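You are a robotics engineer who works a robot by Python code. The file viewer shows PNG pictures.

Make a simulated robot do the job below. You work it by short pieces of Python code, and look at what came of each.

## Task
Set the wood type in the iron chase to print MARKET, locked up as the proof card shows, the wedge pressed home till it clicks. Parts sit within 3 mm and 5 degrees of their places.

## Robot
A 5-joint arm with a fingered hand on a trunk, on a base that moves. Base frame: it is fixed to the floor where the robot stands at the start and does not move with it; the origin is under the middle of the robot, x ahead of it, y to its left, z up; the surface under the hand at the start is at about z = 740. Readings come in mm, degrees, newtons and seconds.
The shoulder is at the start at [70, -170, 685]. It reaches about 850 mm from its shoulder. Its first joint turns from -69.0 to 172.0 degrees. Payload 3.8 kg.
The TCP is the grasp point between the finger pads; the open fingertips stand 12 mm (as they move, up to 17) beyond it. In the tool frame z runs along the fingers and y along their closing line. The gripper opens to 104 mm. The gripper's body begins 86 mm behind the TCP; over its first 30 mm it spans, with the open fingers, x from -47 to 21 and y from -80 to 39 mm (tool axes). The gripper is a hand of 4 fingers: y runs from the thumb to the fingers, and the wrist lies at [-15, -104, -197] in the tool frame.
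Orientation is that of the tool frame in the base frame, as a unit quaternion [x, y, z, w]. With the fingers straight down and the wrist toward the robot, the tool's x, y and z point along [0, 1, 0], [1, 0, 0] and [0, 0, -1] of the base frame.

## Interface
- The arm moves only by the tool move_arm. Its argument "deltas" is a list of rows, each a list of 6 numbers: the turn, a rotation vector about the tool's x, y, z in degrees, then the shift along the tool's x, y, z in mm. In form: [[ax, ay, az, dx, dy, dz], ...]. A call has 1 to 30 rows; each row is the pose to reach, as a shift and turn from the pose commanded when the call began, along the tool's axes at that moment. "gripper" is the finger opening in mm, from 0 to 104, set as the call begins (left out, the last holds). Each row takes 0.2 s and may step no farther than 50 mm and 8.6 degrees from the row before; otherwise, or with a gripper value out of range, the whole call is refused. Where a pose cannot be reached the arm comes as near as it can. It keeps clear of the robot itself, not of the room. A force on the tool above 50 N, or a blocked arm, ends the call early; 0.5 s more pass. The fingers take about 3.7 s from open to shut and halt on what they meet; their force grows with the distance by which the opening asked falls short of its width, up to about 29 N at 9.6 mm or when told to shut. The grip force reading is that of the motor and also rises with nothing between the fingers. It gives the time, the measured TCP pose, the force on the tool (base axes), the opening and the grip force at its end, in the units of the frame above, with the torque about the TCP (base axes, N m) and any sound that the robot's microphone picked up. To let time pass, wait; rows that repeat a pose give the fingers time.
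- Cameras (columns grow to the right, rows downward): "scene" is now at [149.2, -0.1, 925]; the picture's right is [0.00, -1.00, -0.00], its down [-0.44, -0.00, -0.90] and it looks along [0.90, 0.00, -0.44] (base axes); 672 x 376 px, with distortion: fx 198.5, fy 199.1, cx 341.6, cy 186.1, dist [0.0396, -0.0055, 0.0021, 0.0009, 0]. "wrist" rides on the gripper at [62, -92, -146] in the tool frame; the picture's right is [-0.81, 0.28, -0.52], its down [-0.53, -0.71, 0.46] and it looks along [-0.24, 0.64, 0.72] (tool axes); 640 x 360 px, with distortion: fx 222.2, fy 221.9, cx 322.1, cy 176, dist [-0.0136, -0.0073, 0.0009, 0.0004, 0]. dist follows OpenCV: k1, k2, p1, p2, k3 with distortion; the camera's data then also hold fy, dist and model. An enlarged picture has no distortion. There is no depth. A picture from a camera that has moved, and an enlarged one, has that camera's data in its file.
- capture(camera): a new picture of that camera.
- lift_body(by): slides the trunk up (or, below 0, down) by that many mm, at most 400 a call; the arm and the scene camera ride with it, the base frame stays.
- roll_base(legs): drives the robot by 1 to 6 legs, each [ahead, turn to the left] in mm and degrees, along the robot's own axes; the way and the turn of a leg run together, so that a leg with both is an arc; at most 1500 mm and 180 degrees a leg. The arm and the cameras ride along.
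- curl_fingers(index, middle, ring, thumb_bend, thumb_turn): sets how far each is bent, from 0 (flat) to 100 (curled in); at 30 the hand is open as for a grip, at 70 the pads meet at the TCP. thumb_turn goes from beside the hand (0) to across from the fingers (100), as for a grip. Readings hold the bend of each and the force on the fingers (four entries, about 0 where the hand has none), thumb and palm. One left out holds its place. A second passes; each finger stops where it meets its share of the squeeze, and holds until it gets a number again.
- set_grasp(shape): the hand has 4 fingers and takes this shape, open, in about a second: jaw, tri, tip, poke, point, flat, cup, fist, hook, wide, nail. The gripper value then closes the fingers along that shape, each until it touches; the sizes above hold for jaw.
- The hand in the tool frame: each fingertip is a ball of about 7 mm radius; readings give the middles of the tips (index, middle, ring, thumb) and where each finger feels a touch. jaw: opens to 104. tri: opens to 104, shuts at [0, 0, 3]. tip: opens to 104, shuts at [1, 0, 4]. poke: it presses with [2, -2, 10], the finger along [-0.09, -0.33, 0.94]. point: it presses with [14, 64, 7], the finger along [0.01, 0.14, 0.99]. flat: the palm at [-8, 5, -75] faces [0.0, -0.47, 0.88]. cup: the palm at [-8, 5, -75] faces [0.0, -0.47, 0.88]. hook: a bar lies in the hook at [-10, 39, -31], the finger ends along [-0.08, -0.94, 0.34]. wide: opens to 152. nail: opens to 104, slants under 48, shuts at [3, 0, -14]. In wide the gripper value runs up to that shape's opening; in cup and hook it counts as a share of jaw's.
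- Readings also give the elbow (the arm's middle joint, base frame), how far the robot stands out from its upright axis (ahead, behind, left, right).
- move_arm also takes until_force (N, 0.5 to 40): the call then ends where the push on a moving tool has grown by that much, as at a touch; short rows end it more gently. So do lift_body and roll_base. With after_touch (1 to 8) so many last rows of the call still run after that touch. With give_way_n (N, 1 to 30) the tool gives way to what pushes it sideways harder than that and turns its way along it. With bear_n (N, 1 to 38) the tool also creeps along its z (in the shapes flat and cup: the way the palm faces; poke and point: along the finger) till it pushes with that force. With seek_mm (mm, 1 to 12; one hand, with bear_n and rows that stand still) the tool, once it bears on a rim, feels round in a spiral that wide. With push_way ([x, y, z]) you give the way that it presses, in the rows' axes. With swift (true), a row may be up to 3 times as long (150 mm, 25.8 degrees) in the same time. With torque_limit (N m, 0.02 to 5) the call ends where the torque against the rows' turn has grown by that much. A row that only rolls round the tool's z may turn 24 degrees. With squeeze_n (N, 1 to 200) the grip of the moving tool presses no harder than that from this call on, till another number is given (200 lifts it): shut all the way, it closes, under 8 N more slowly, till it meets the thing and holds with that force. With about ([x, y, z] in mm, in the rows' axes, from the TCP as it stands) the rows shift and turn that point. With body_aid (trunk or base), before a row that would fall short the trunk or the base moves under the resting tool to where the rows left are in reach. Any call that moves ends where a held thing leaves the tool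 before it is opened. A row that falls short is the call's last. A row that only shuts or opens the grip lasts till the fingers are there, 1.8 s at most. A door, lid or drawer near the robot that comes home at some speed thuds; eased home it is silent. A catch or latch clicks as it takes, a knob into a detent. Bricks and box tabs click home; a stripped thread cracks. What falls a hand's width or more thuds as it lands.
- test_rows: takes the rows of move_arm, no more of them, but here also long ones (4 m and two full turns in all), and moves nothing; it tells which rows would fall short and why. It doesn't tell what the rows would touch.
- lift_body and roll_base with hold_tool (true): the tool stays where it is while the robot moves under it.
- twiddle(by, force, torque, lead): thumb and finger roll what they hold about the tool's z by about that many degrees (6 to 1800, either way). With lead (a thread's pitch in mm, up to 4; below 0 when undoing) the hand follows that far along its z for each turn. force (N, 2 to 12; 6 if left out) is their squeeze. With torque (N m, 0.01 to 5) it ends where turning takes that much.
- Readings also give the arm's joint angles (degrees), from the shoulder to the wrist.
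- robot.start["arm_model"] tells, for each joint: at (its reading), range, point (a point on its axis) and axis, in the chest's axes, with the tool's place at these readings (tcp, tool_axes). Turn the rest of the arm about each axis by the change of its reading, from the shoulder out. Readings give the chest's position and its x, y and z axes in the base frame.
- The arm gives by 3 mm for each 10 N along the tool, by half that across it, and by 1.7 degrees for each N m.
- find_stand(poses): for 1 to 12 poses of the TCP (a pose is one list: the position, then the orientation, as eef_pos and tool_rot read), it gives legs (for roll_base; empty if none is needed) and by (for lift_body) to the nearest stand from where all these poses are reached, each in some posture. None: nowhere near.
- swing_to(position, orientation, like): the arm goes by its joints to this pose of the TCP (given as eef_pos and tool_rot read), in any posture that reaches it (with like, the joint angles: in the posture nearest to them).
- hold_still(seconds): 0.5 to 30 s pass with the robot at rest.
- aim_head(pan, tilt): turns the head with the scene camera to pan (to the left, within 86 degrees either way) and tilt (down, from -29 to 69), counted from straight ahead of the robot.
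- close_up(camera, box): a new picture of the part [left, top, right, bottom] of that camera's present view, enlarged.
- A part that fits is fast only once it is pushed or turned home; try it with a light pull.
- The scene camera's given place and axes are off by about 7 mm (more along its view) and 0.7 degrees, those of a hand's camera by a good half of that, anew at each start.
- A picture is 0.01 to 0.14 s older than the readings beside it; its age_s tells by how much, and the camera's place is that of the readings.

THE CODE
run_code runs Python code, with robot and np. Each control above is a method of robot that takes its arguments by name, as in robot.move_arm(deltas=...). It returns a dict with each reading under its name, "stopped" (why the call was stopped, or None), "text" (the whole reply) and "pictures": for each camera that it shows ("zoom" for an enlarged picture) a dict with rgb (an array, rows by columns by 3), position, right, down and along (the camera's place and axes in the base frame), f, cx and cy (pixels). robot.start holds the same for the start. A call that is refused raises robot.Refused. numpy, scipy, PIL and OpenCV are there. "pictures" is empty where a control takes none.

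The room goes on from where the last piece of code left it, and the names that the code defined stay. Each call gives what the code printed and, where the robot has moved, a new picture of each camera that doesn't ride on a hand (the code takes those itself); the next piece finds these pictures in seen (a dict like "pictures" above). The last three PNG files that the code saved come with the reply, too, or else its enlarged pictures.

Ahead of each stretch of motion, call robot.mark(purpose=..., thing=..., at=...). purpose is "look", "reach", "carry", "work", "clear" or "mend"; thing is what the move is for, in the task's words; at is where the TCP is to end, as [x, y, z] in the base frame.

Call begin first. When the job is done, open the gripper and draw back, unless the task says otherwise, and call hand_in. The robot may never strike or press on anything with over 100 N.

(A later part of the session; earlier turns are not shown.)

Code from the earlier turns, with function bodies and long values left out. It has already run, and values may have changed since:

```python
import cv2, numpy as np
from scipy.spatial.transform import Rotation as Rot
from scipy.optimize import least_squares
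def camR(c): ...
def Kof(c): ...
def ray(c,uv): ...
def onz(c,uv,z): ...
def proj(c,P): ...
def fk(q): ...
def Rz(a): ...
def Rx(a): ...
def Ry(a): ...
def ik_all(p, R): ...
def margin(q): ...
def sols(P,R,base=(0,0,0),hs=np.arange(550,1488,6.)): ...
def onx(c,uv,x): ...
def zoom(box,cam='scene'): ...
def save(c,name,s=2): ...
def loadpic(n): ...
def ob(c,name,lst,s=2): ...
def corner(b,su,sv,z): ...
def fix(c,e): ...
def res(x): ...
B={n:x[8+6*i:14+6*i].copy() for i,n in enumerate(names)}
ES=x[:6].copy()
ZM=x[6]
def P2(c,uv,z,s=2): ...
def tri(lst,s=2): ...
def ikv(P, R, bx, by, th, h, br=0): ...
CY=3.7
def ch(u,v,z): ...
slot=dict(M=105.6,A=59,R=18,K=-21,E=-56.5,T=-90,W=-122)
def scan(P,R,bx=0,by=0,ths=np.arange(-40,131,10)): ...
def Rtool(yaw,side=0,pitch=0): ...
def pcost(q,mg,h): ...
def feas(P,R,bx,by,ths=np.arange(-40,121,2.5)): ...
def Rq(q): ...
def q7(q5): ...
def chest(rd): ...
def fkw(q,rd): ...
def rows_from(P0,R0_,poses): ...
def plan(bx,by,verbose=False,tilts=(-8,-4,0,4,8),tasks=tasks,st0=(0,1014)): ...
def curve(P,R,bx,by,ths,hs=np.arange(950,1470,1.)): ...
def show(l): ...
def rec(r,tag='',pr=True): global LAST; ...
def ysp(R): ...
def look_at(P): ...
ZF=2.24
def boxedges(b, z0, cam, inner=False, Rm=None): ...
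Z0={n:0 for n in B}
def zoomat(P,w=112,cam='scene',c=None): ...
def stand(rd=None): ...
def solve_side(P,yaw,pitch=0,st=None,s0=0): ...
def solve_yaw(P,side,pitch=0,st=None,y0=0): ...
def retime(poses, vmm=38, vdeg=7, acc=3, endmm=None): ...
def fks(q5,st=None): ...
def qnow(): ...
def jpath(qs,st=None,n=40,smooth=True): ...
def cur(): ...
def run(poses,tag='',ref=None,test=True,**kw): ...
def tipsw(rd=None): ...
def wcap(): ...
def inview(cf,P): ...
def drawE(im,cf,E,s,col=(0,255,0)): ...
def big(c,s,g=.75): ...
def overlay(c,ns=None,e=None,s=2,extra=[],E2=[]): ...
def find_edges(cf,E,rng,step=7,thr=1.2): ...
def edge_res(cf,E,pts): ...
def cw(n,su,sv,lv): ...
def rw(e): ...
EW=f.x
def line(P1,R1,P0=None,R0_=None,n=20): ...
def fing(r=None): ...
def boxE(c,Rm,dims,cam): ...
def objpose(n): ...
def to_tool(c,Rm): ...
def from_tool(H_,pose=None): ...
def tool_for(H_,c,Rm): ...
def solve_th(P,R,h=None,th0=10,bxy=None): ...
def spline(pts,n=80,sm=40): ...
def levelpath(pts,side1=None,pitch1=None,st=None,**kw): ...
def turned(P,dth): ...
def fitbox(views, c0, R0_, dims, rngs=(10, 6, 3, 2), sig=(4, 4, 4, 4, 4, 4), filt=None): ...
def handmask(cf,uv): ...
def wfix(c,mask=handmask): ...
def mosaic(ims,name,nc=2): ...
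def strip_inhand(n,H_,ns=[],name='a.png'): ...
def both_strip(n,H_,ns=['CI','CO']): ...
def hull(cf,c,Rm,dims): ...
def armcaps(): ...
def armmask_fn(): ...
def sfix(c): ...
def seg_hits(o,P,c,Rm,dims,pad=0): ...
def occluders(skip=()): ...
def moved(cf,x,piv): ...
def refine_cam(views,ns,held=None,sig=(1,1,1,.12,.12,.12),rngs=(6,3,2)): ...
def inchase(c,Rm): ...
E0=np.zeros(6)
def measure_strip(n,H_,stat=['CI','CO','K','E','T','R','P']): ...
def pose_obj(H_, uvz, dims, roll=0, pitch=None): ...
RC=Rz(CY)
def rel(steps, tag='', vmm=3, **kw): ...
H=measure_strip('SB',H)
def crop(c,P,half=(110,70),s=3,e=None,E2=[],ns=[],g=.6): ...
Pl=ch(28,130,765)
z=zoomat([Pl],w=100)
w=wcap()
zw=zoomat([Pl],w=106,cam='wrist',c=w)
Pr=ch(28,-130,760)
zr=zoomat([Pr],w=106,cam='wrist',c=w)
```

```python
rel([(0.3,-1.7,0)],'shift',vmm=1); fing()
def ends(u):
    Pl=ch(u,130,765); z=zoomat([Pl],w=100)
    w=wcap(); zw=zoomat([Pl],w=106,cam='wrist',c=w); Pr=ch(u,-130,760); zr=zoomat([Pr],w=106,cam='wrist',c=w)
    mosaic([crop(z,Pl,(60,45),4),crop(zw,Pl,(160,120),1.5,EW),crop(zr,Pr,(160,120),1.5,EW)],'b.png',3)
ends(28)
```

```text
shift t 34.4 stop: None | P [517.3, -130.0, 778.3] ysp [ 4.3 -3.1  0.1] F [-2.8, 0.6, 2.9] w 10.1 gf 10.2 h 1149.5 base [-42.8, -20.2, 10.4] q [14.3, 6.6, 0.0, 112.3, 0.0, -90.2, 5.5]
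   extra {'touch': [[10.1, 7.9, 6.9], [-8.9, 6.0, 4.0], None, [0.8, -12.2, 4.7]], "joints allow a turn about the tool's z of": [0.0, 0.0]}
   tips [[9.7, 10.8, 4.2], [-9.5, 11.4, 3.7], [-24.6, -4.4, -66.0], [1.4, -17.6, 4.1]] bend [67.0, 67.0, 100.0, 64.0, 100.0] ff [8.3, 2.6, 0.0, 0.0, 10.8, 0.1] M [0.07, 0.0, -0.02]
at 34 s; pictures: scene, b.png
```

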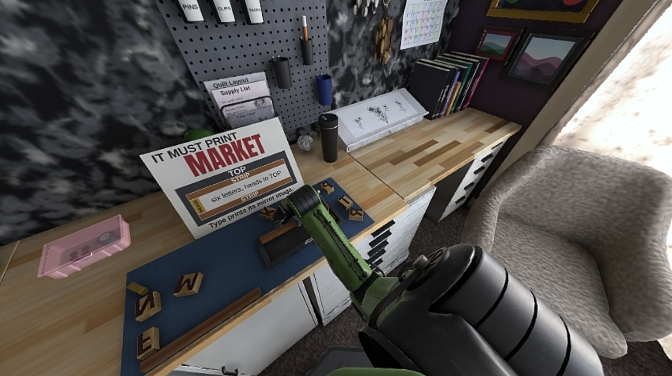

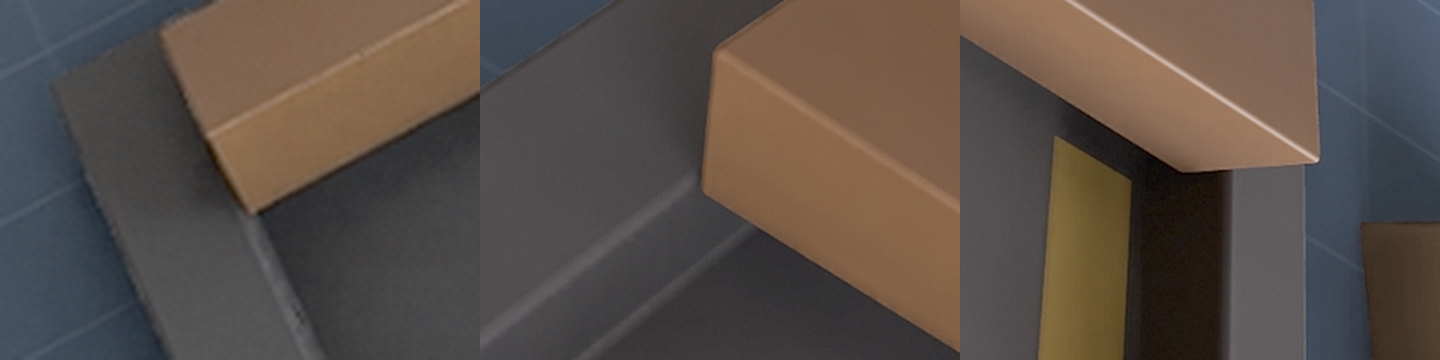

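```python
rel([(0.3,-1.2,0.8)],'shift',vmm=1)
robot.mark(purpose='clear',thing='far strip',at=(cur()[0]+[0,0,3]).round().tolist())
rel([(0,0,0.3),(0,0,0.8),(0,0,1.5),(0,0,3)],'open',gripper=32); fing()
ends(28)
```

```text
shift t 35.1 stop: None | P [517.0, -130.2, 778.5] ysp [ 4.1 -3.2  0.2] F [-2.8, 0.4, 1.6] w 10.1 gf 10.5 h 1149.5 base [-42.8, -20.2, 10.4] q [14.4, 6.7, 0.0, 112.3, 0.0, -90.4, 5.5]
   extra {'touch': [[10.8, 6.4, 5.2], [-9.5, 6.0, 4.8], None, [0.6, -12.4, 4.7]], "joints allow a turn about the tool's z of": [0.0, 0.0]}
open t 36.9 stop: None | P [518.7, -133.8, 779.3] ysp [ 4.1 -3.4 -0. ] F [0.0, -0.2, 0.5] w 33.5 gf 0.1 h 1150.2 base [-42.8, -20.2, 10.4] q [14.6, 7.0, 0.0, 112.6, 0.0, -90.7, 5.5]
   extra {"joints allow a turn about the tool's z of": [0.0, 0.0]}
   tips [[9.2, 23.2, 4.0], [-9.3, 22.5, 4.3], [-25.0, -6.5, -54.7], [-0.8, -25.8, 3.3]] bend [57.0, 57.0, 95.0, 56.0, 100.0] ff [0.0, 0.0, 0.1, 0.0, 0.0, 0.1] M [0.01, 0.01, 0.0]
at 37 s; pictures: scene, b.png
```

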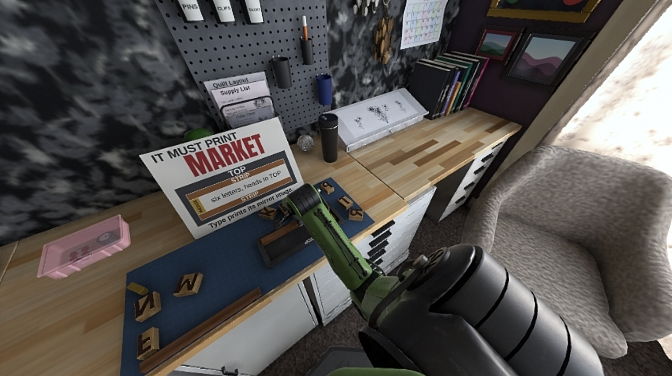

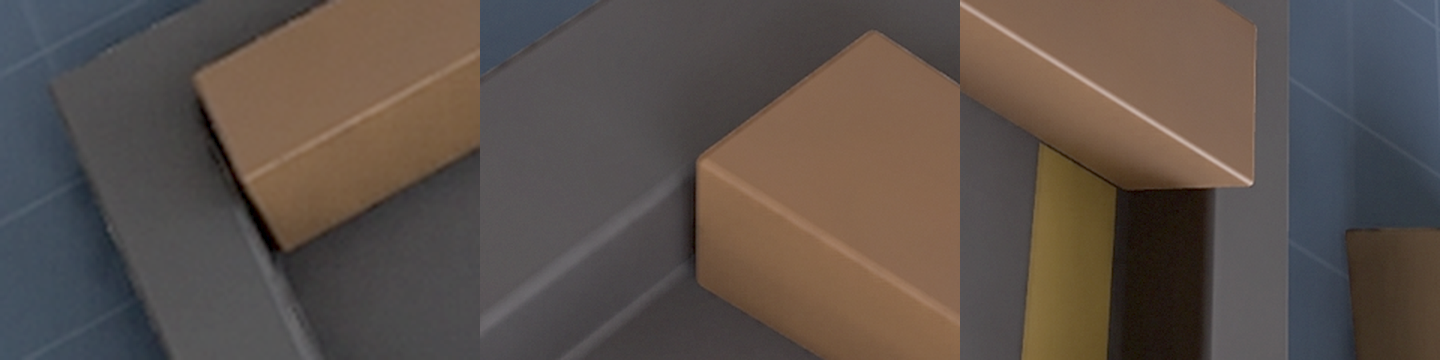

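```python
def fit_rest(n,views,rngs=(10,5,3,2)):
    c,Rm=objpose(n); d=B[n][3:6]; oc=occluders([n]); vs=[]
    x=np.zeros(3)
    for rng in rngs:
        b=B[n].copy(); b[:3]+=x; data=[]
        for cf in views:
            E=boxedges(b,ZM+Z0[n],cf); pts=find_edges(cf,E,rng)
            own=[]
            if len(n)==1 and n!='W': own=[(np.array([b[0],b[1],ZM+Z0[n]+b[5]+1.65]),Rz(b[2]),[b[3]-5,b[4]-4,3.3],0.3)]
            pts=[p for p in pts if cf['mask'](cf,p[2]) and not any(seg_hits(cf['position'],E[p[0]][0]+p[1]*(E[p[0]][1]-E[p[0]][0]),*o) for o in oc+own)]
            data.append((cf,E,pts))
        def rs(x):
            c2=c+[x[0],x[1],0]; R2=Rz(x[2])@Rm
            return np.concatenate([edge_res(cf,[(c2+R2@(e_[2]*d/2),c2+R2@(e_[3]*d/2)) for e_ in E],pts) for cf,E,pts in data]+[x/5])
        x=least_squares(rs,x,loss='cauchy',f_scale=max(1,rng/4)).x
    B[n][:3]+=x; l,a=inchase(*objpose(n)); print('  ',n,'moved',x.round(2),'n',[len(t[2]) for t in data],'in chase u,v',l[:2].round(2),'yaw',a[0].round(2))
HELD=None; B['SB'][:3]=[*ch(35,0,0)[:2],CY]; Z0['SB']=ZF
def rest_strip(n):
    zs,ss,c,Rm=both_strip(n,to_tool(*objpose(n))); stat=['CI','CO','K','E','T','R','P']
    wv=refine_cam([wfix(z) for z in zs],stat); sv=refine_cam([sfix(z) for z in ss],stat,rngs=(4,2))
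    fit_rest(n,wv+sv)
    mosaic([overlay(z,ns=['CI',n],e=E0,s=1) for z in wv+sv],'a.png')
rest_strip('SB')
st=stand()
for s in (-3,-5,-7):
    print(s,'pick'); show(curve([*B['SA'][:2],766],Rtool(3.67,s),st[0],st[1],np.arange(80,105,5)))
    print(s,'place'); show(curve(ch(-35,0,779),Rtool(3.7,s),st[0],st[1],np.arange(10,26,2.5)))
```

```text
cam d [-0.58 -0.07  0.06 -0.22 -0.01 -0.22] n 138
   cam d [-0.46  0.2   0.69 -0.03 -0.01 -0.08] n 266
   SB moved [-0.    1.06 -0.14] n [228, 106, 114, 20] in chase u,v [35.06  1.06] yaw -0.14
-3 pick
    (85.0, 1198, [-36, 44, 136, -106, 105])
    (90.0, 1231, [-43, 46, 131, -99, 114])
    (95.0, 1256, [-48, 47, 127, -93, 122])
    (100.0, 1277, [-53, 46, 123, -88, 129])
-3 place
    (10.0, 1117, [8, 7, 130, -102, 7])
    (12.5, 1204, [-3, 10, 121, -83, 11])
    (15.0, 1247, [-7, 12, 116, -74, 16])
    (17.5, 1274, [-10, 15, 112, -68, 20])
    (20.0, 1290, [-12, 17, 110, -65, 24])
    (22.5, 1301, [-14, 20, 109, -62, 29])
    (25.0, 1308, [-16, 23, 109, -60, 33])
-5 pick
    (85.0, 1197, [-34, 43, 136, -108, 103])
    (90.0, 1234, [-41, 44, 130, -101, 111])
    (95.0, 1263, [-46, 44, 125, -94, 118])
    (100.0, 1286, [-50, 44, 121, -89, 125])
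-5 place
    (12.5, 1102, [8, 10, 133, -106, 9])
    (15.0, 1175, [-2, 13, 127, -89, 14])
    (17.5, 1214, [-7, 16, 122, -81, 19])
    (20.0, 1240, [-10, 19, 119, -76, 24])
    (22.5, 1258, [-13, 22, 117, -72, 28])
    (25.0, 1270, [-16, 25, 116, -69, 33])
-7 pick
    (85.0, 1195, [-32, 42, 136, -111, 100])
    (90.0, 1235, [-39, 43, 130, -103, 108])
    (95.0, 1267, [-44, 43, 124, -96, 115])
    (100.0, 1294, [-48, 42, 119, -90, 121])
-7 place
    (15.0, 1097, [8, 14, 135, -108, 11])
    (17.5, 1158, [-2, 17, 130, -94, 17])
    (20.0, 1194, [-7, 20, 126, -86, 22])
    (22.5, 1219, [-11, 23, 123, -81, 27])
    (25.0, 1236, [-14, 26, 122, -77, 32])
at 37 s; pictures: a.png
```

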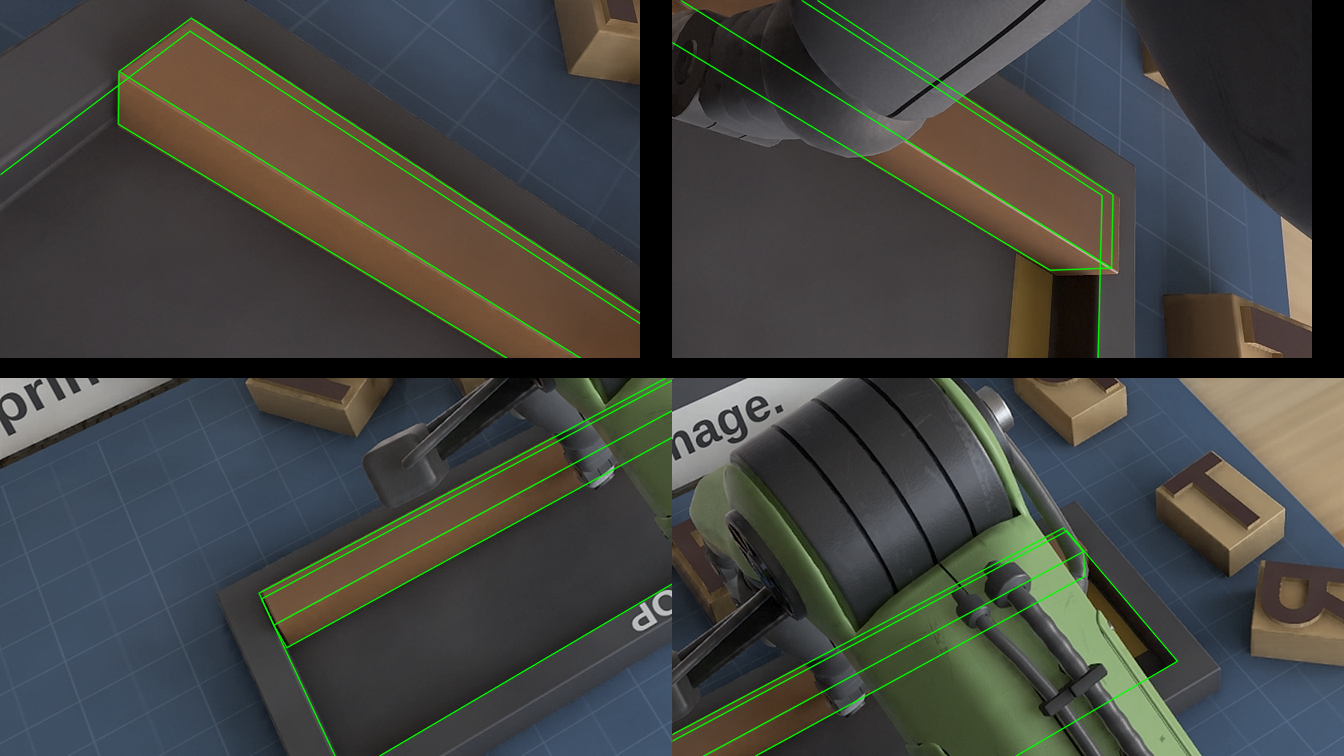

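```python
B['SB'][:2]=ch(35.06,-0.7,0)[:2]; DZ=2.3
def minz(ps): return min(p[2] for p,R in ps)
def pathinfo(ps): print('   rows',len(ps),[ (p.round().astype(int).tolist(),ysp(R).round().astype(int).tolist()) for p,R in ps[::3]])
robot.mark(purpose='reach',thing='near strip',at=[*B['SA'][:2].round(),766])
rec(robot.lift_body(by=81),'lift')
rec(robot.roll_base(legs=[[0,90.3-stand()[2]]]),'roll')
Ph=np.array([*B['SA'][:2],790.]); s,qh,mg=solve_side(Ph,3.67); q2_=solve_side(Ph+[0,0,25],3.67)[1]; print(s,qh,mg)
ps=retime(jpath([qnow(),q2_,qh])); pathinfo(ps)
assert minz(ps)>785
run(ps,'hover',gripper=40); fing()
w=wcap(); save(overlay(w,e=EW,extra=[(p,7) for p in tipsw()[[0,1,3]]]),'a.png',1)
```

```text
lift t 38.5 stop: None | P [518.2, -132.5, 862.4] ysp [ 4.1 -3.4  0.1] F [0.0, 1.1, -0.2] w 33.5 gf 0.0 h 1229.8 base [-42.8, -20.2, 10.4] q [14.7, 6.9, 0.0, 112.6, 0.0, -90.9, 5.5]
roll t 42.2 stop: None | P [163.4, 511.9, 860.8] ysp [84.2 -3.5  0.2] F [0.1, 0.3, 0.3] w 33.5 gf 0.0 h 1229.8 base [-40.5, -19.2, 90.4] q [14.7, 7.0, 0.0, 112.6, 0.0, -90.8, 5.5]
4.990071129125713 [-53.08  56.52 137.42 -93.1  132.46] 6.584757469791157
   rows 15 [([172, 506, 855], [82, -3, 1]), ([230, 438, 811], [64, -2, 4]), ([294, 352, 784], [43, -2, 4]), ([347, 260, 787], [23, 1, -1]), ([359, 178, 811], [5, 9, -1])]
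Traceback (most recent call last):
  File "code40", line 10, in <module>
    assert minz(ps)>785
           ^^^^^^^^^^^^
AssertionError
at 42 s; pictures: scene
```

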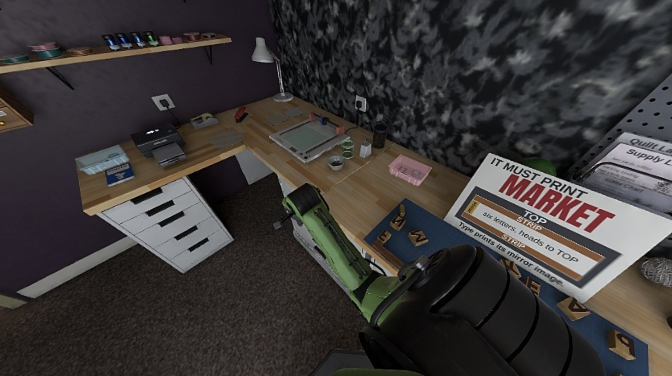

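```python
def misg(P,a,st=None):
    st=st or stand(); a=np.array(a,float); m=lambda a,st=st:float(ikv(P,Rtool(*a),*st)[1]); m0=m(a)
    g=np.array([(m(a+.1*np.eye(3)[i])-m0)/.1 for i in range(3)])
    return m0,g,(m(a,(*st[:3],st[3]+1))-m0),(m(a,(st[0],st[1],st[2]+.1,st[3]))-m0)/.1
def project(P,a,w=(1,1,1),st=None,start=None):
    # nearest reachable (yaw,side,pitch); w = how freely each may give
    a0=np.array(a,float); a=a0.copy() if start is None else np.array(start,float); W=np.array(w,float)**2
    for i in range(40):
        m,g,_,_=misg(P,a,st); lam=(m+g@(a0-a))/(g@(W*g)); an=a0-W*g*lam; da=np.clip(an-a,-4,4)*(1 if i<10 else .5); a=a+da
        if abs(da).max()<.01: break
    q,m,mg=ikv(P,Rtool(*a),*(st or stand())); return a,q,float(mg),float(m)
for z in (766.5,780,800,820):
    P=[*B['SA'][:2],z]; print(z,misg(P,[3.67,-3,0]),project(P,[3.67,-3,0]))
```

```text
766.5 (0.2421912442064996, array([-0.27, -0.34,  2.12]), -0.1846827158893164, 1.04432977016954) (array([ 3.68, -2.98, -0.11]), array([-43.44,  46.06, 131.96, -99.07, 115.24]), 12.04247461817556, -2.886637047100181e-07)
780 (2.886342600438303, array([-0.29, -0.37,  2.2 ]), -0.20605305908096883, 1.1269623723816835) (array([ 3.83, -2.8 , -1.26]), array([ -44.08,   47.72,  134.43, -101.41,  116.53]), 9.567745976495331, -1.4906660034823222e-06)
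800 (7.40797529577264, array([-0.32, -0.41,  2.34]), -0.24621274318292308, 1.2874241180316925) (array([ 4.02, -2.57, -3.03]), array([ -44.84,   50.15,  137.99, -105.02,  118.33]), 6.00524137366213, -2.5206205398083557e-05)
820 (12.91660826273641, array([-0.35, -0.45,  2.55]), -0.30707308874010586, 1.557011775442927) (array([ 4.18, -2.4 , -4.89]), array([ -45.26,   52.43,  141.42, -108.89,  119.84]), 2.5766257071861958, -3.293265711393583e-05)
at 42 s; pictures: none, as the robot has not moved
```

```python
def cpath(pts,a1,w=(2,1,1),tend=1.0,n=50,sm=20,st=None,start=None):
    P,R=start or cur(); a0=ysp(R); a1=np.array(a1,float); Q=spline([P]+list(pts),n=n,sm=sm); out=[]; a=a0; mm=99
    for t,p in zip(np.linspace(0,1,len(Q)),Q):
        an=a0+(a1-a0)*min(1,t/tend); a,q,mg,m=project(p,an,w,st,a); out.append((p,Rtool(*a))); mm=min(mm,mg)
        assert abs(m)<.5,(p,a,m)
    print('   path margin',round(mm,1),'end',a.round(1),q.round()); assert mm>1
    return out
Ph=np.array([*B['SA'][:2],790.])
ps=retime(cpath([Ph+[-5,10,16],Ph],[3.67,-2,0],tend=.93,sm=6)); pathinfo(ps)
run(ps,'hover',gripper=40); fing()
w=wcap(); save(overlay(w,e=EW,extra=[(p,7) for p in tipsw()[[0,1,3]]]),'a.png',1)
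```

```text
path margin 5.0 end [ 4.6 -1.7 -1.9] [ -46.   50.  137. -101.  119.]
   rows 15 [([170, 501, 859], [82, -3, 0]), ([218, 415, 845], [65, -1, 1]), ([265, 332, 831], [44, -1, 3]), ([305, 262, 819], [23, -2, 2]), ([345, 191, 806], [5, -2, -2])]
hover t 45.5 stop: None | P [356.6, 171.5, 791.3] ysp [ 4.6 -1.4 -2.1] F [-0.1, 0.0, 0.0] w 39.1 gf 0.1 h 1229.8 base [-40.5, -19.2, 90.3] q [-45.6, 50.3, 0.0, 136.3, 0.0, -101.3, 119.2]
   extra {"joints allow a turn about the tool's z of": [0.0, 0.0]}
   tips [[8.6, 28.0, 4.0], [-10.2, 28.0, 3.8], [-25.0, -6.5, -54.7], [-0.3, -26.9, 3.3]] bend [55.0, 54.0, 95.0, 55.0, 100.0] ff [0.0, 0.1, 0.0, 0.0, 0.0, 0.0] M [0.04, -0.01, 0.02]
at 46 s; pictures: scene, a.png
```

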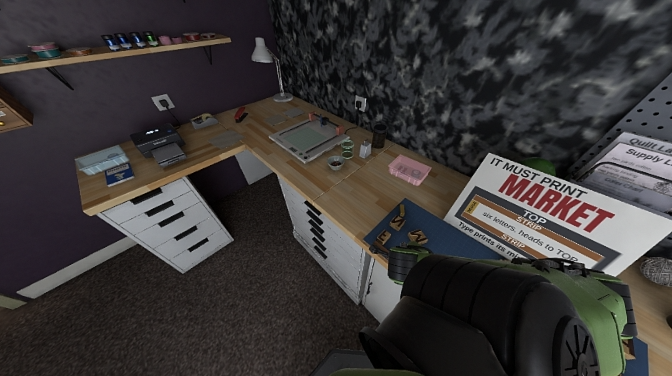

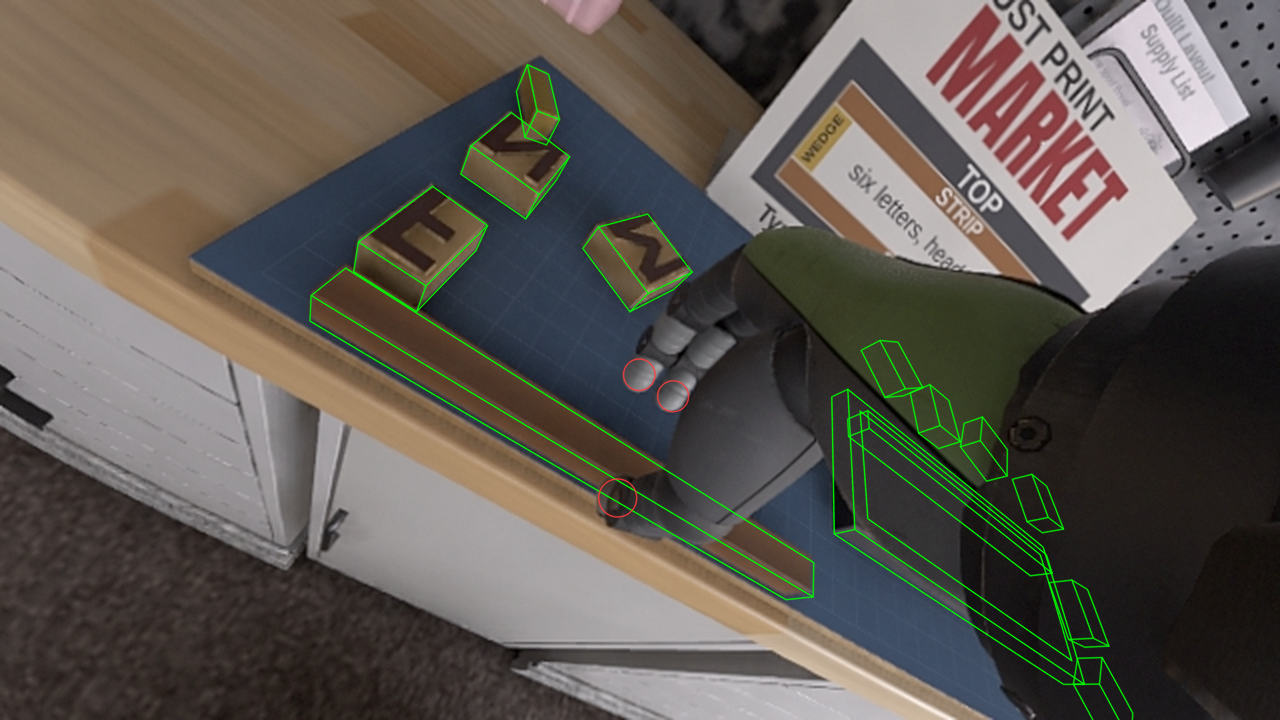

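```python
Pg=np.array([B['SA'][0]+.8,B['SA'][1],766.7])
run(retime(cpath([Pg],[3.67,-2,0],w=(.3,.3,1)),vmm=12),'down')
rec(robot.move_arm(deltas=[[0]*6],gripper=0,squeeze_n=11),'grip'); fing()
HELD='SA'; H=to_tool(*objpose('SA')); print(H[0]); H0=H
H=strip_inhand('SA',H,ns=['F','SA'])
```

```text
path margin 7.3 end [ 3.7 -2.  -0. ] [-44.  47. 132. -98. 117.]
down t 47.1 stop: None | P [356.9, 168.5, 765.0] ysp [ 3.6 -2.3  0.1] F [-0.3, 0.2, -1.0] w 39.1 gf 0.0 h 1229.9 base [-40.5, -19.2, 90.3] q [-43.7, 46.2, 0.0, 131.5, 0.0, -97.9, 115.8]
   extra {"joints allow a turn about the tool's z of": [0.0, 0.0]}
grip t 49.0 stop: None | P [357.1, 168.6, 764.8] ysp [ 3.8 -2.4  0.1] F [0.1, 0.8, 0.1] w 13.9 gf 10.9 h 1229.8 base [-40.5, -19.2, 90.3] q [-43.7, 46.2, 0.0, 131.5, 0.0, -97.8, 115.8]
   extra {'mean force': [-0.06, 0.15, 0.25], 'touch': [[8.8, 7.1, 4.6], [-9.1, 8.0, 4.7], None, [-0.8, -10.5, 2.3]], "joints allow a turn about the tool's z of": [0.0, 0.0]}
   tips [[9.5, 12.2, 4.2], [-8.8, 11.9, 4.5], [-25.0, -7.4, -60.6], [-0.1, -15.5, 2.7]] bend [66.0, 66.0, 99.0, 63.0, 100.0] ff [4.7, 4.9, 0.0, 0.0, 9.6, 0.1] M [-0.02, 0.0, -0.01]
[ 2.43 -1.16  7.66]
   fit d [-1.06  0.14  0.7   0.01  0.55  0.33] n [242, 145] rms 0.38
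   centre [354.73 170.69 757.74] ypr [4.   0.55 0.01] in tool [ 2.54 -2.22  6.96]
at 49 s; pictures: scene, a.png
```

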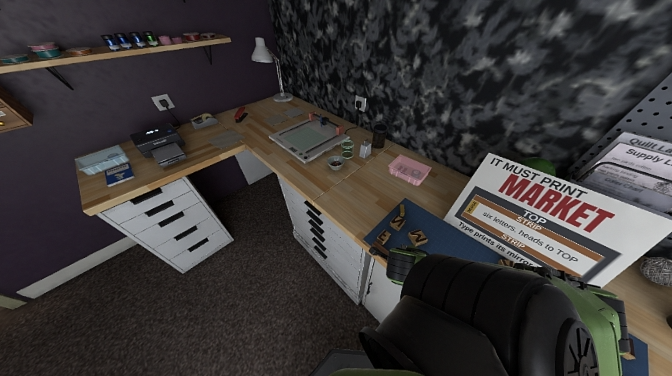

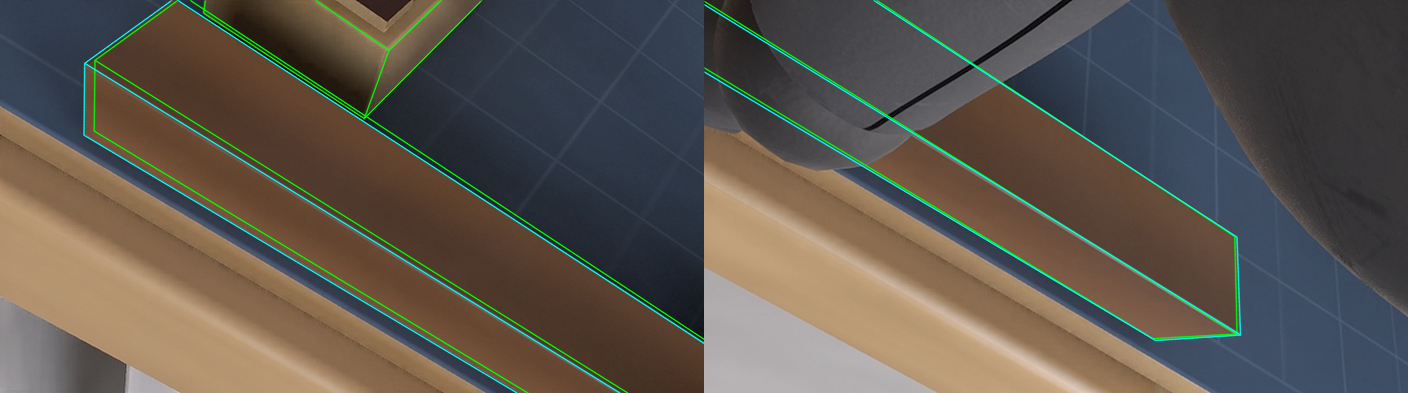

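```python
CMD=None
def ref():
    return CMD if CMD is not None else cur()
def run(poses,tag='',test=True,blend=.35,**kw):
    global CMD
    P0,R0_=ref(); rows=rows_from(P0,R0_,poses)
    assert len(rows)<=30,len(rows)
    if test:
        t=robot.test_rows(deltas=rows)
        if 'every row is in reach' not in t['text']: print(t['text']); raise RuntimeError('short')
    r=rec(robot.move_arm(deltas=rows,**kw),tag); P,R=cur(); P1,R1=poses[-1]
    print('   read-cmd',(P-P1).round(1),(ysp(R)-ysp(R1)).round(1))
    if r['stopped']: CMD=None
    else:
        b=blend if np.linalg.norm(r['ft_force'])<1.8 else 0
        CMD=(P1+(P-P1)*b,R1@Rot.from_rotvec(Rot.from_matrix(R1.T@R).as_rotvec()*b).as_matrix())
    return r
def lift(by,**kw):
    global CMD
    P,R=ref(); r=rec(robot.lift_body(by=float(by),**kw),'lift'); P2,R2=cur()
    CMD=None if r['stopped'] else ((P+[0,0,by]+P2)/2,R2); return r
def turn(th,ahead=0):
    global CMD
    r=rec(robot.roll_base(legs=[[float(ahead),float(th-stand()[2])]]),'roll'); P2,R2=cur()
    CMD=((2*P2+fks(qnow())[0])/3,R2); return r
Pp,Rp=tool_for(H0,ch(-35.5,0,768),Rz(CY)); th,q,mg,m=solve_th(Pp,Rp); print(Pp,th,q,mg)
dth=stand()[2]-th; Ph=turned(Pp+[6,0,28],dth); a1=ysp(Rz(dth)@Rp); print(Ph,a1)
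robot.mark(purpose='carry',thing='near strip',at=Pp.round().tolist())
ps=retime(cpath([cur()[0]+[-4,0,34],Ph],a1,w=(3,.3,1),n=90,sm=8),vmm=30,vdeg=5.5); pathinfo(ps)
d=B['SA'][3:6]
low=[]
for pose in ps:
    c,Rm=from_tool(H0,pose); low.append([round(float(v)) for v in c+Rm@[0,129,-9]])
print(low)
```

```text
[ 445.6  -138.21  775.76] 11.239036697007407 [ -3.9    8.33 116.61 -76.5    9.87] 27.386277159927587
[169.04 441.06 803.76] [82.91 -2.43  0.08]
   path margin 4.8 end [82.  -2.4  0.1] [ -1.   9. 120. -82.  11.]
   rows 18 [([356, 169, 771], [6, -2, 0]), ([331, 201, 799], [20, -2, 1]), ([300, 248, 800], [36, -2, 3]), ([270, 292, 801], [52, -2, 3]), ([226, 356, 802], [67, -2, 1]), ([181, 423, 803], [79, -2, 0])]
[[343, 299, 755], [333, 298, 768], [313, 305, 782], [286, 324, 783], [263, 337, 783], [242, 346, 783], [222, 354, 784], [203, 360, 784], [184, 366, 784], [166, 373, 785], [147, 381, 785], [126, 392, 785], [105, 406, 786], [85, 420, 786], [66, 435, 786], [52, 447, 787], [43, 455, 787], [39, 458, 787]]
at 49 s; pictures: none, as the robot has not moved
```

```python
run(ps,'carry'); fing()
turn(11.5); fing()
H=measure_strip('SA',H,stat=['CI','CO','K','E','T','R','P','SB'])
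```

```text
carry t 53.1 stop: None | P [169.3, 442.5, 805.5] ysp [81.8 -2.3 -0.3] F [-0.5, 0.6, -0.7] w 12.9 gf 11.7 h 1229.8 base [-40.5, -19.2, 90.3] q [-1.0, 8.9, 0.0, 119.6, 0.0, -82.2, 10.8]
   extra {'touch': [[8.2, 8.4, 3.9], [-9.3, 7.8, 3.5], None, [0.0, -10.1, 2.7]], "joints allow a turn about the tool's z of": [0.0, 0.0]}
   read-cmd [0.3 1.4 1.7] [-0.1  0.2 -0.3]
   tips [[8.2, 12.9, 4.1], [-8.8, 11.9, 4.5], [-23.8, -4.1, -65.0], [-0.1, -15.5, 2.7]] bend [65.0, 66.0, 100.0, 64.0, 100.0] ff [4.9, 4.8, 0.0, 0.1, 9.7, 0.1] M [-0.01, -0.01, 0.01]
roll t 56.7 stop: None | P [454.0, -130.8, 806.2] ysp [ 3.8 -2.4 -0.2] F [-0.6, -0.5, -0.4] w 13.9 gf 11.3 h 1229.9 base [-43.0, -24.1, 12.3] q [-1.1, 9.0, 0.0, 119.9, 0.0, -82.3, 10.9]
   extra {'touch': [[8.4, 7.9, 3.8], [-7.8, 8.6, 4.3], None, [0.4, -9.9, 3.4]]}
   tips [[8.2, 12.9, 4.1], [-8.2, 12.9, 3.8], [-23.8, -4.1, -65.0], [-0.2, -14.9, 1.8]] bend [65.0, 65.0, 100.0, 63.0, 100.0] ff [5.0, 4.4, 0.1, 0.1, 9.4, 0.1] M [0.0, 0.02, 0.01]
   cam d [-0.33  0.28 -0.37 -0.05  0.05 -0.06] n 353
   cam d [-0.25  0.19  0.61 -0.07  0.01 -0.06] n 340
   fit d [ 1.81 -2.35  0.09 -0.05  1.71  0.12] n [227, 123, 63, 0] rms 0.35
   in chase u,v,zbottom [-25.83   4.66  39.93] ypr [ 0.42  1.93 -0.04] in tool [ 0.2  -0.4   6.98]
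at 57 s; pictures: scene, a.png
```

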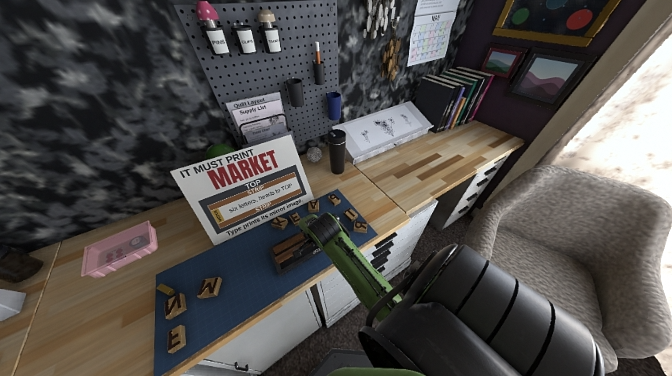

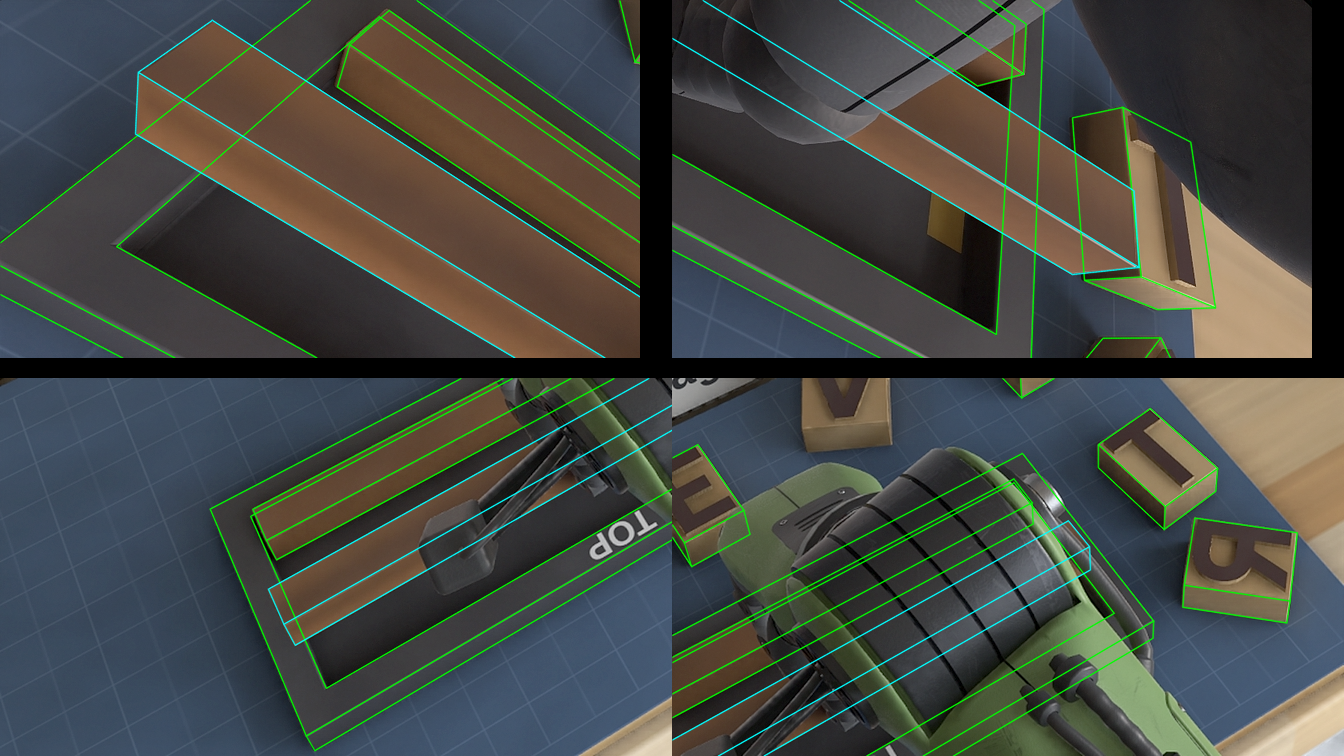

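```python
def rel(steps,tag='',vmm=3,ease=False,**kw):
    P,R=ref(); y,s,p=ysp(R); y0=solve_yaw(P,s,p,None,y)[0]; off=y-y0; ps=[]; prev=np.zeros(4)
    for st_ in steps:
        st_=np.r_[st_,prev[3]][:4] if len(st_)==3 else np.array(st_,float)
        n=max(1,int(np.ceil(np.linalg.norm(st_[:3]-prev[:3])/(1 if ease else vmm))))
        for t in np.arange(1,n+1)/n:
            a=prev+(st_-prev)*t; Pi=P+RC@a[:3]; yi=solve_yaw(Pi,s+a[3],p,None,y)[0]
            ps.append((Pi,Rtool(yi+off,s+a[3],p)))
        prev=st_
    if ease: ps=retime([(P,R)]+ps,vmm=vmm)
    return run(ps,tag,**kw)
rel([(-4.5,-4.8,-18),(-4.5,-4.8,-25)],'lower',vmm=9,ease=True); fing()
STAT=['CI','CO','K','E','T','R','P','SB']
H=measure_strip('SA',H,stat=STAT); ends(-34)
```

```text
lower t 58.4 stop: None | P [450.4, -135.6, 781.4] ysp [ 3.8 -2.5 -0.3] F [0.1, -0.6, -1.2] w 14.2 gf 10.7 h 1229.8 base [-43.0, -24.1, 12.4] q [-3.6, 9.4, 0.0, 116.9, 0.0, -76.9, 11.5]
   extra {'touch': [[9.3, 7.1, 3.6], [-8.1, 6.6, 4.5], None, [-0.7, -11.0, 2.9]], "joints allow a turn about the tool's z of": [0.0, 0.0]}
   read-cmd [0.4 0.7 0.2] [ 0.2 -0.1 -0.1]
   tips [[9.4, 11.8, 3.6], [-8.6, 13.1, 4.3], [-23.8, -4.1, -65.0], [-0.3, -15.9, 2.0]] bend [66.0, 66.0, 100.0, 63.0, 100.0] ff [5.2, 4.8, 0.0, 0.0, 10.0, 0.0] M [0.06, -0.02, 0.0]
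   cam d [ 0.73 -0.5  -0.62  0.01 -0.01 -0.08] n 390
   cam d [-0.03  0.01  0.13 -0.06 -0.   -0.03] n 342
   fit d [-1.1  -0.26 -1.09  0.73 -0.42 -0.32] n [227, 124, 66, 0] rms 0.34
   in chase u,v,zbottom [-30.86  -0.18  14.07] ypr [0.1  1.43 0.6 ] in tool [-0.02 -1.54  8.04]
at 58 s; pictures: scene, a.png, b.png
```

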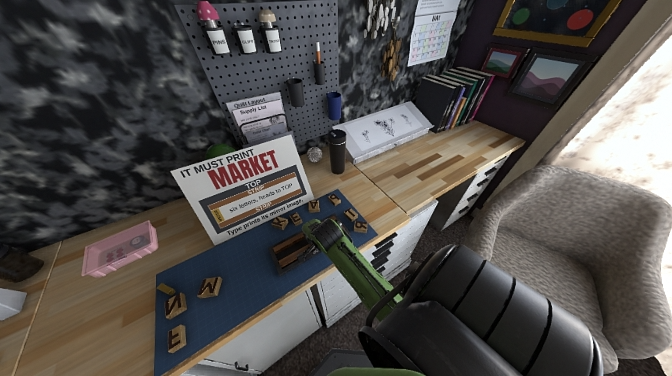

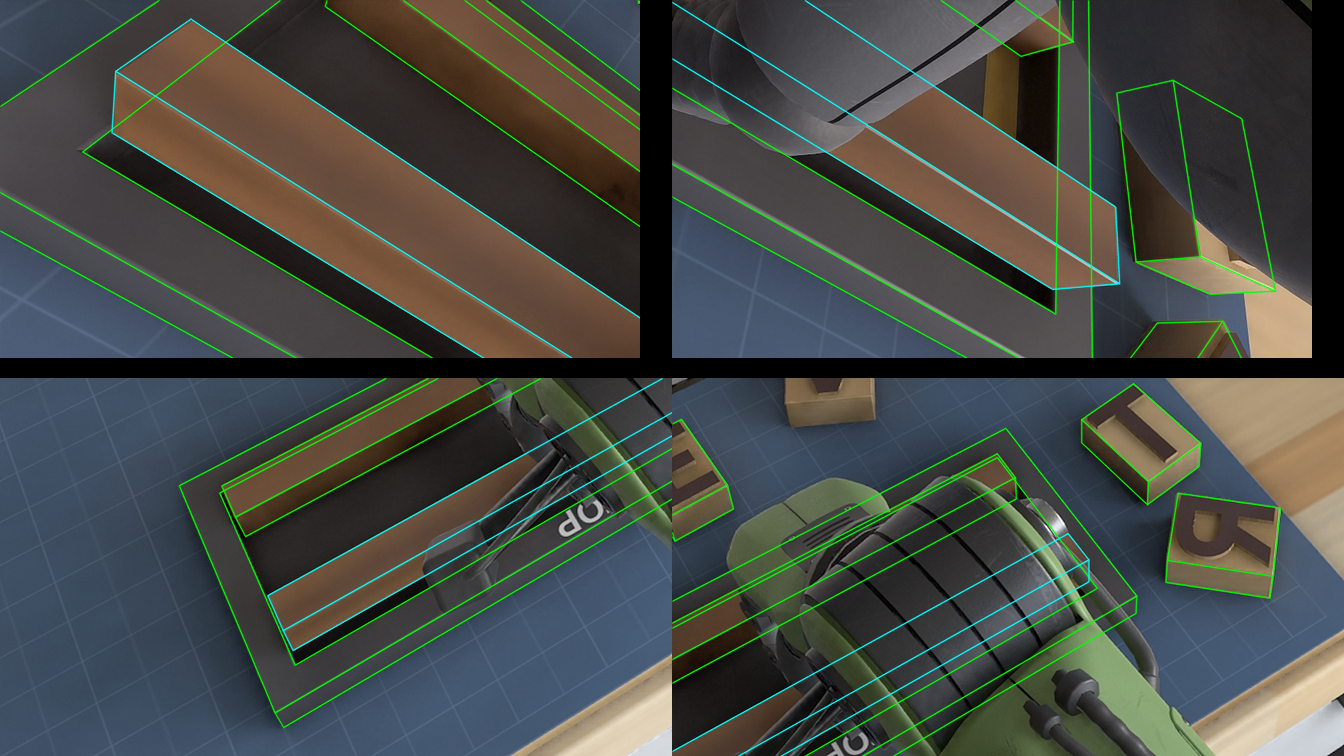

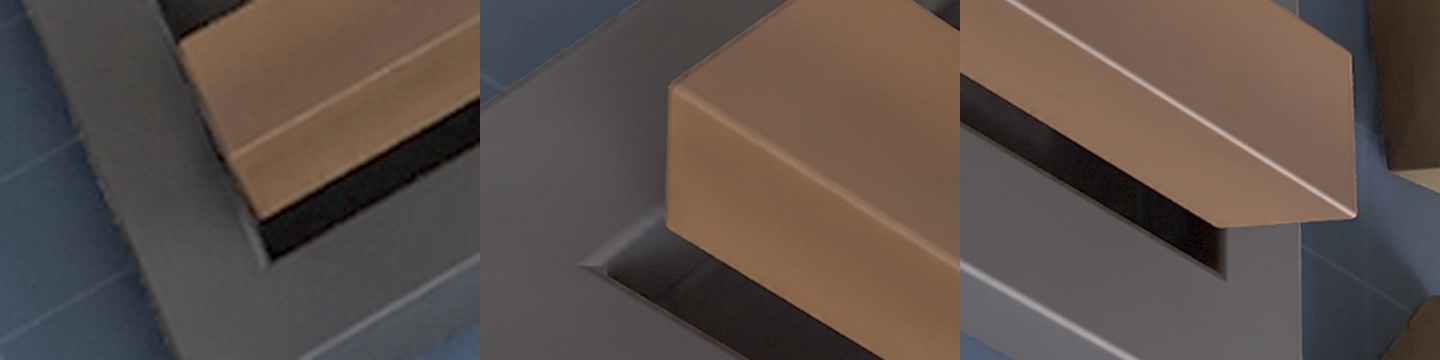

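```python
rel([(-1,0.4,-4.0),(-5.0,0.4,-4.0)],'in',vmm=1.6); fing()
H=measure_strip('SA',H,stat=STAT); ends(-34)
```

```text
in t 59.8 stop: None | P [446.6, -136.0, 777.9] ysp [ 3.8 -2.4 -0.2] F [-0.4, -0.7, 0.3] w 14.3 gf 10.7 h 1229.9 base [-43.0, -24.1, 12.4] q [-4.4, 9.4, 0.0, 117.0, 0.0, -76.3, 11.6]
   extra {'touch': [[8.4, 7.5, 4.4], [-8.8, 8.2, 3.8], None, [-0.2, -10.5, 2.4]], "joints allow a turn about the tool's z of": [0.0, 0.0]}
   read-cmd [ 1.5 -0.   0.6] [-0.2  0.1  0.1]
   tips [[9.4, 11.8, 3.6], [-8.6, 13.1, 4.3], [-23.8, -4.1, -65.0], [-0.3, -15.9, 2.0]] bend [66.0, 66.0, 100.0, 63.0, 100.0] ff [5.1, 5.1, 0.1, 0.0, 11.0, 0.1] M [-0.01, -0.01, 0.02]
   cam d [-0.05  0.13  0.39  0.04  0.08 -0.05] n 321
   cam d [ 0.16 -0.16 -0.09 -0.04 -0.   -0.04] n 313
   fit d [ 0.08  0.7   0.06 -0.   -0.16  0.17] n [230, 124, 67, 0] rms 0.33
   in chase u,v,zbottom [-34.61   0.39  10.64] ypr [0.27 1.42 0.77] in tool [ 0.68 -1.45  7.95]
at 60 s; pictures: scene, a.png, b.png
```

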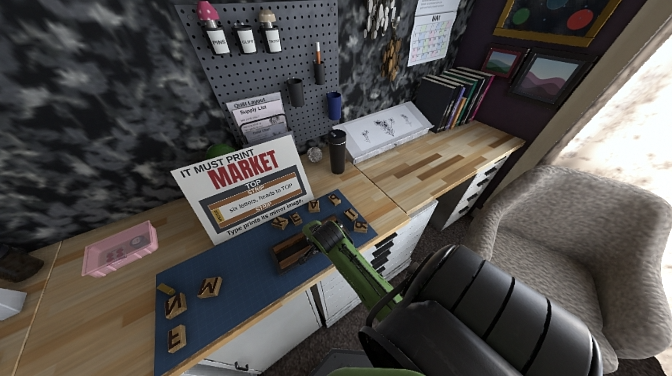

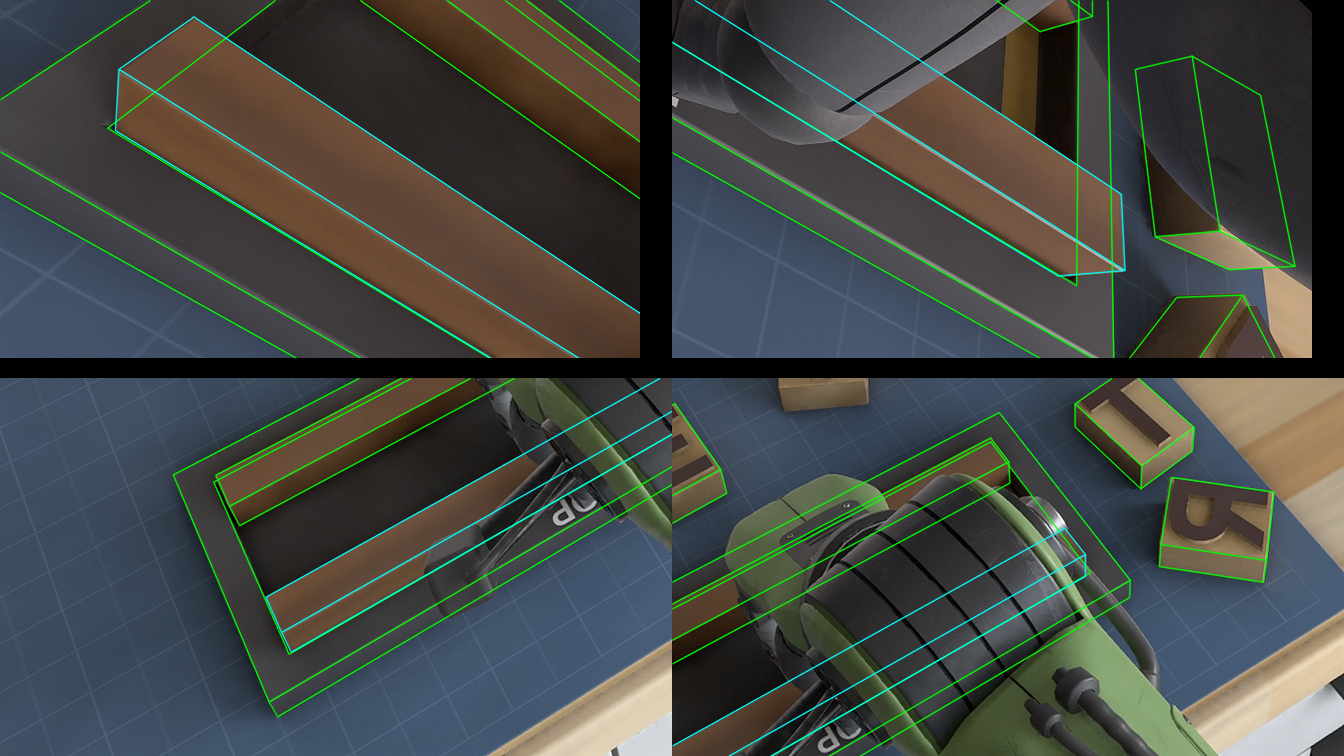

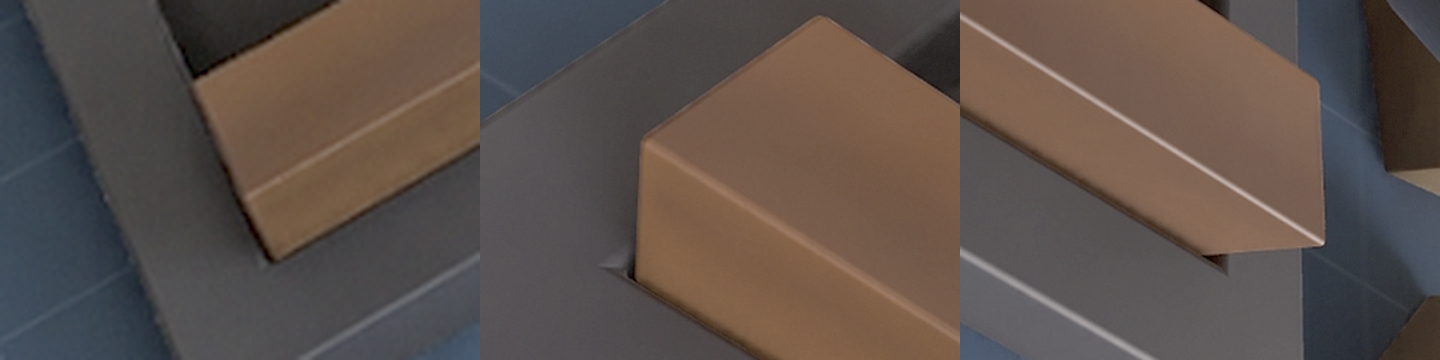

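```python
rel([(-1.0,0,-1.2)],'in',vmm=1.); fing()
robot.mark(purpose='clear',thing='near strip',at=(cur()[0]+[0,0,2]).round().tolist())
rel([(0,0,0.2),(0,0,0.5),(0,0,1.2),(0,0,2.5)],'open',gripper=32); fing()
HELD=None; B['SA'][:3]=[*ch(-35,0,0)[:2],CY]; Z0['SA']=ZF
rest_strip('SA'); ends(-34)
st=stand()
print(plan(st[0],st[1],True,tasks=[(n,ch(0,slot[n],780)) for n in 'MARKE'],st0=(st[2],st[3]),tilts=(-8,-6,-4,-2,0,2,4,6,8)))
```

```text
in t 60.4 stop: None | P [445.2, -136.3, 776.8] ysp [ 4.  -2.2 -0.3] F [0.3, -1.4, 2.7] w 14.3 gf 11.6 h 1229.9 base [-43.0, -24.1, 12.4] q [-4.6, 9.3, 0.0, 117.2, 0.0, -76.2, 11.5]
   extra {'touch': [[9.1, 7.9, 4.5], [-9.2, 8.0, 4.6], None, [1.6, -11.6, 5.0]], "joints allow a turn about the tool's z of": [0.0, 0.0]}
   read-cmd [ 0.5 -0.3  0.5] [-0.   0.2 -0.1]
   tips [[9.4, 11.8, 3.6], [-8.6, 13.1, 4.3], [-23.8, -4.1, -65.0], [-0.3, -15.9, 2.0]] bend [66.0, 66.0, 100.0, 63.0, 100.0] ff [5.5, 5.5, 0.1, 0.0, 12.3, 0.1] M [0.01, 0.03, -0.04]
open t 62.3 stop: None | P [444.6, -136.8, 777.4] ysp [ 3.9 -2.4 -0.3] F [0.1, -0.5, 0.5] w 31.9 gf 0.0 h 1229.9 base [-43.0, -24.1, 12.4] q [-4.7, 9.4, 0.0, 117.6, 0.0, -76.5, 11.6]
   extra {"joints allow a turn about the tool's z of": [0.0, 0.0]}
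   read-cmd [-0.1 -0.8 -1.4] [-0.   0.1 -0.1]
   tips [[8.9, 22.4, 3.5], [-9.4, 23.4, 2.9], [-26.0, -7.4, -56.1], [0.8, -24.8, 2.6]] bend [58.0, 57.0, 95.0, 58.0, 100.0] ff [0.0, 0.1, 0.0, 0.0, 0.1, 0.0] M [-0.02, 0.02, -0.02]
   cam d [ 0.14  0.57  0.33 -0.02  0.14 -0.11] n 341
   cam d [-0.34  0.03  0.55 -0.05 -0.   -0.04] n 236
   SA moved [ 0.82 -0.45  0.24] n [74, 74, 40, 0] in chase u,v [-34.21  -0.5 ] yaw 0.23
('pick', 'M', 8) 77.5 1264.0 [-14.0, 39.0, 103.0, -92.0, 112.0] 1.2
('place', 'M', 8) 20.0 1280.0 [-2.0, 5.0, 105.0, -65.0, 21.0] 0.0
('pick', 'A', 4) 20.0 1312.0 [18.0, 22.0, 63.0, -51.0, 43.0] 0.3
('place', 'A', 4) 20.0 1360.0 [-3.0, 9.0, 90.0, -50.0, 21.0] 0.0
('pick', 'R', 0) 20.0 1360.0 [14.0, 25.0, 56.0, -100.0, 137.0] 0.1
('place', 'R', 0) 20.0 1368.0 [-4.0, 13.0, 89.0, -49.0, 21.0] 0.1
('pick', 'K', -4) 77.5 1376.0 [-39.0, 50.0, 50.0, 9.0, 75.0] 0.6
('place', 'K', -4) 22.5 1368.0 [-8.0, 19.0, 89.0, -49.0, 26.0] 0.1
('pick', 'E', -6) 22.5 1360.0 [17.0, 15.0, 59.0, -41.0, 14.0] 0.7
('place', 'E', -6) 22.5 1384.0 [-8.0, 22.0, 85.0, -44.0, 27.0] 0.6
(19.9, [])
at 62 s; pictures: scene, a.png, b.png
```

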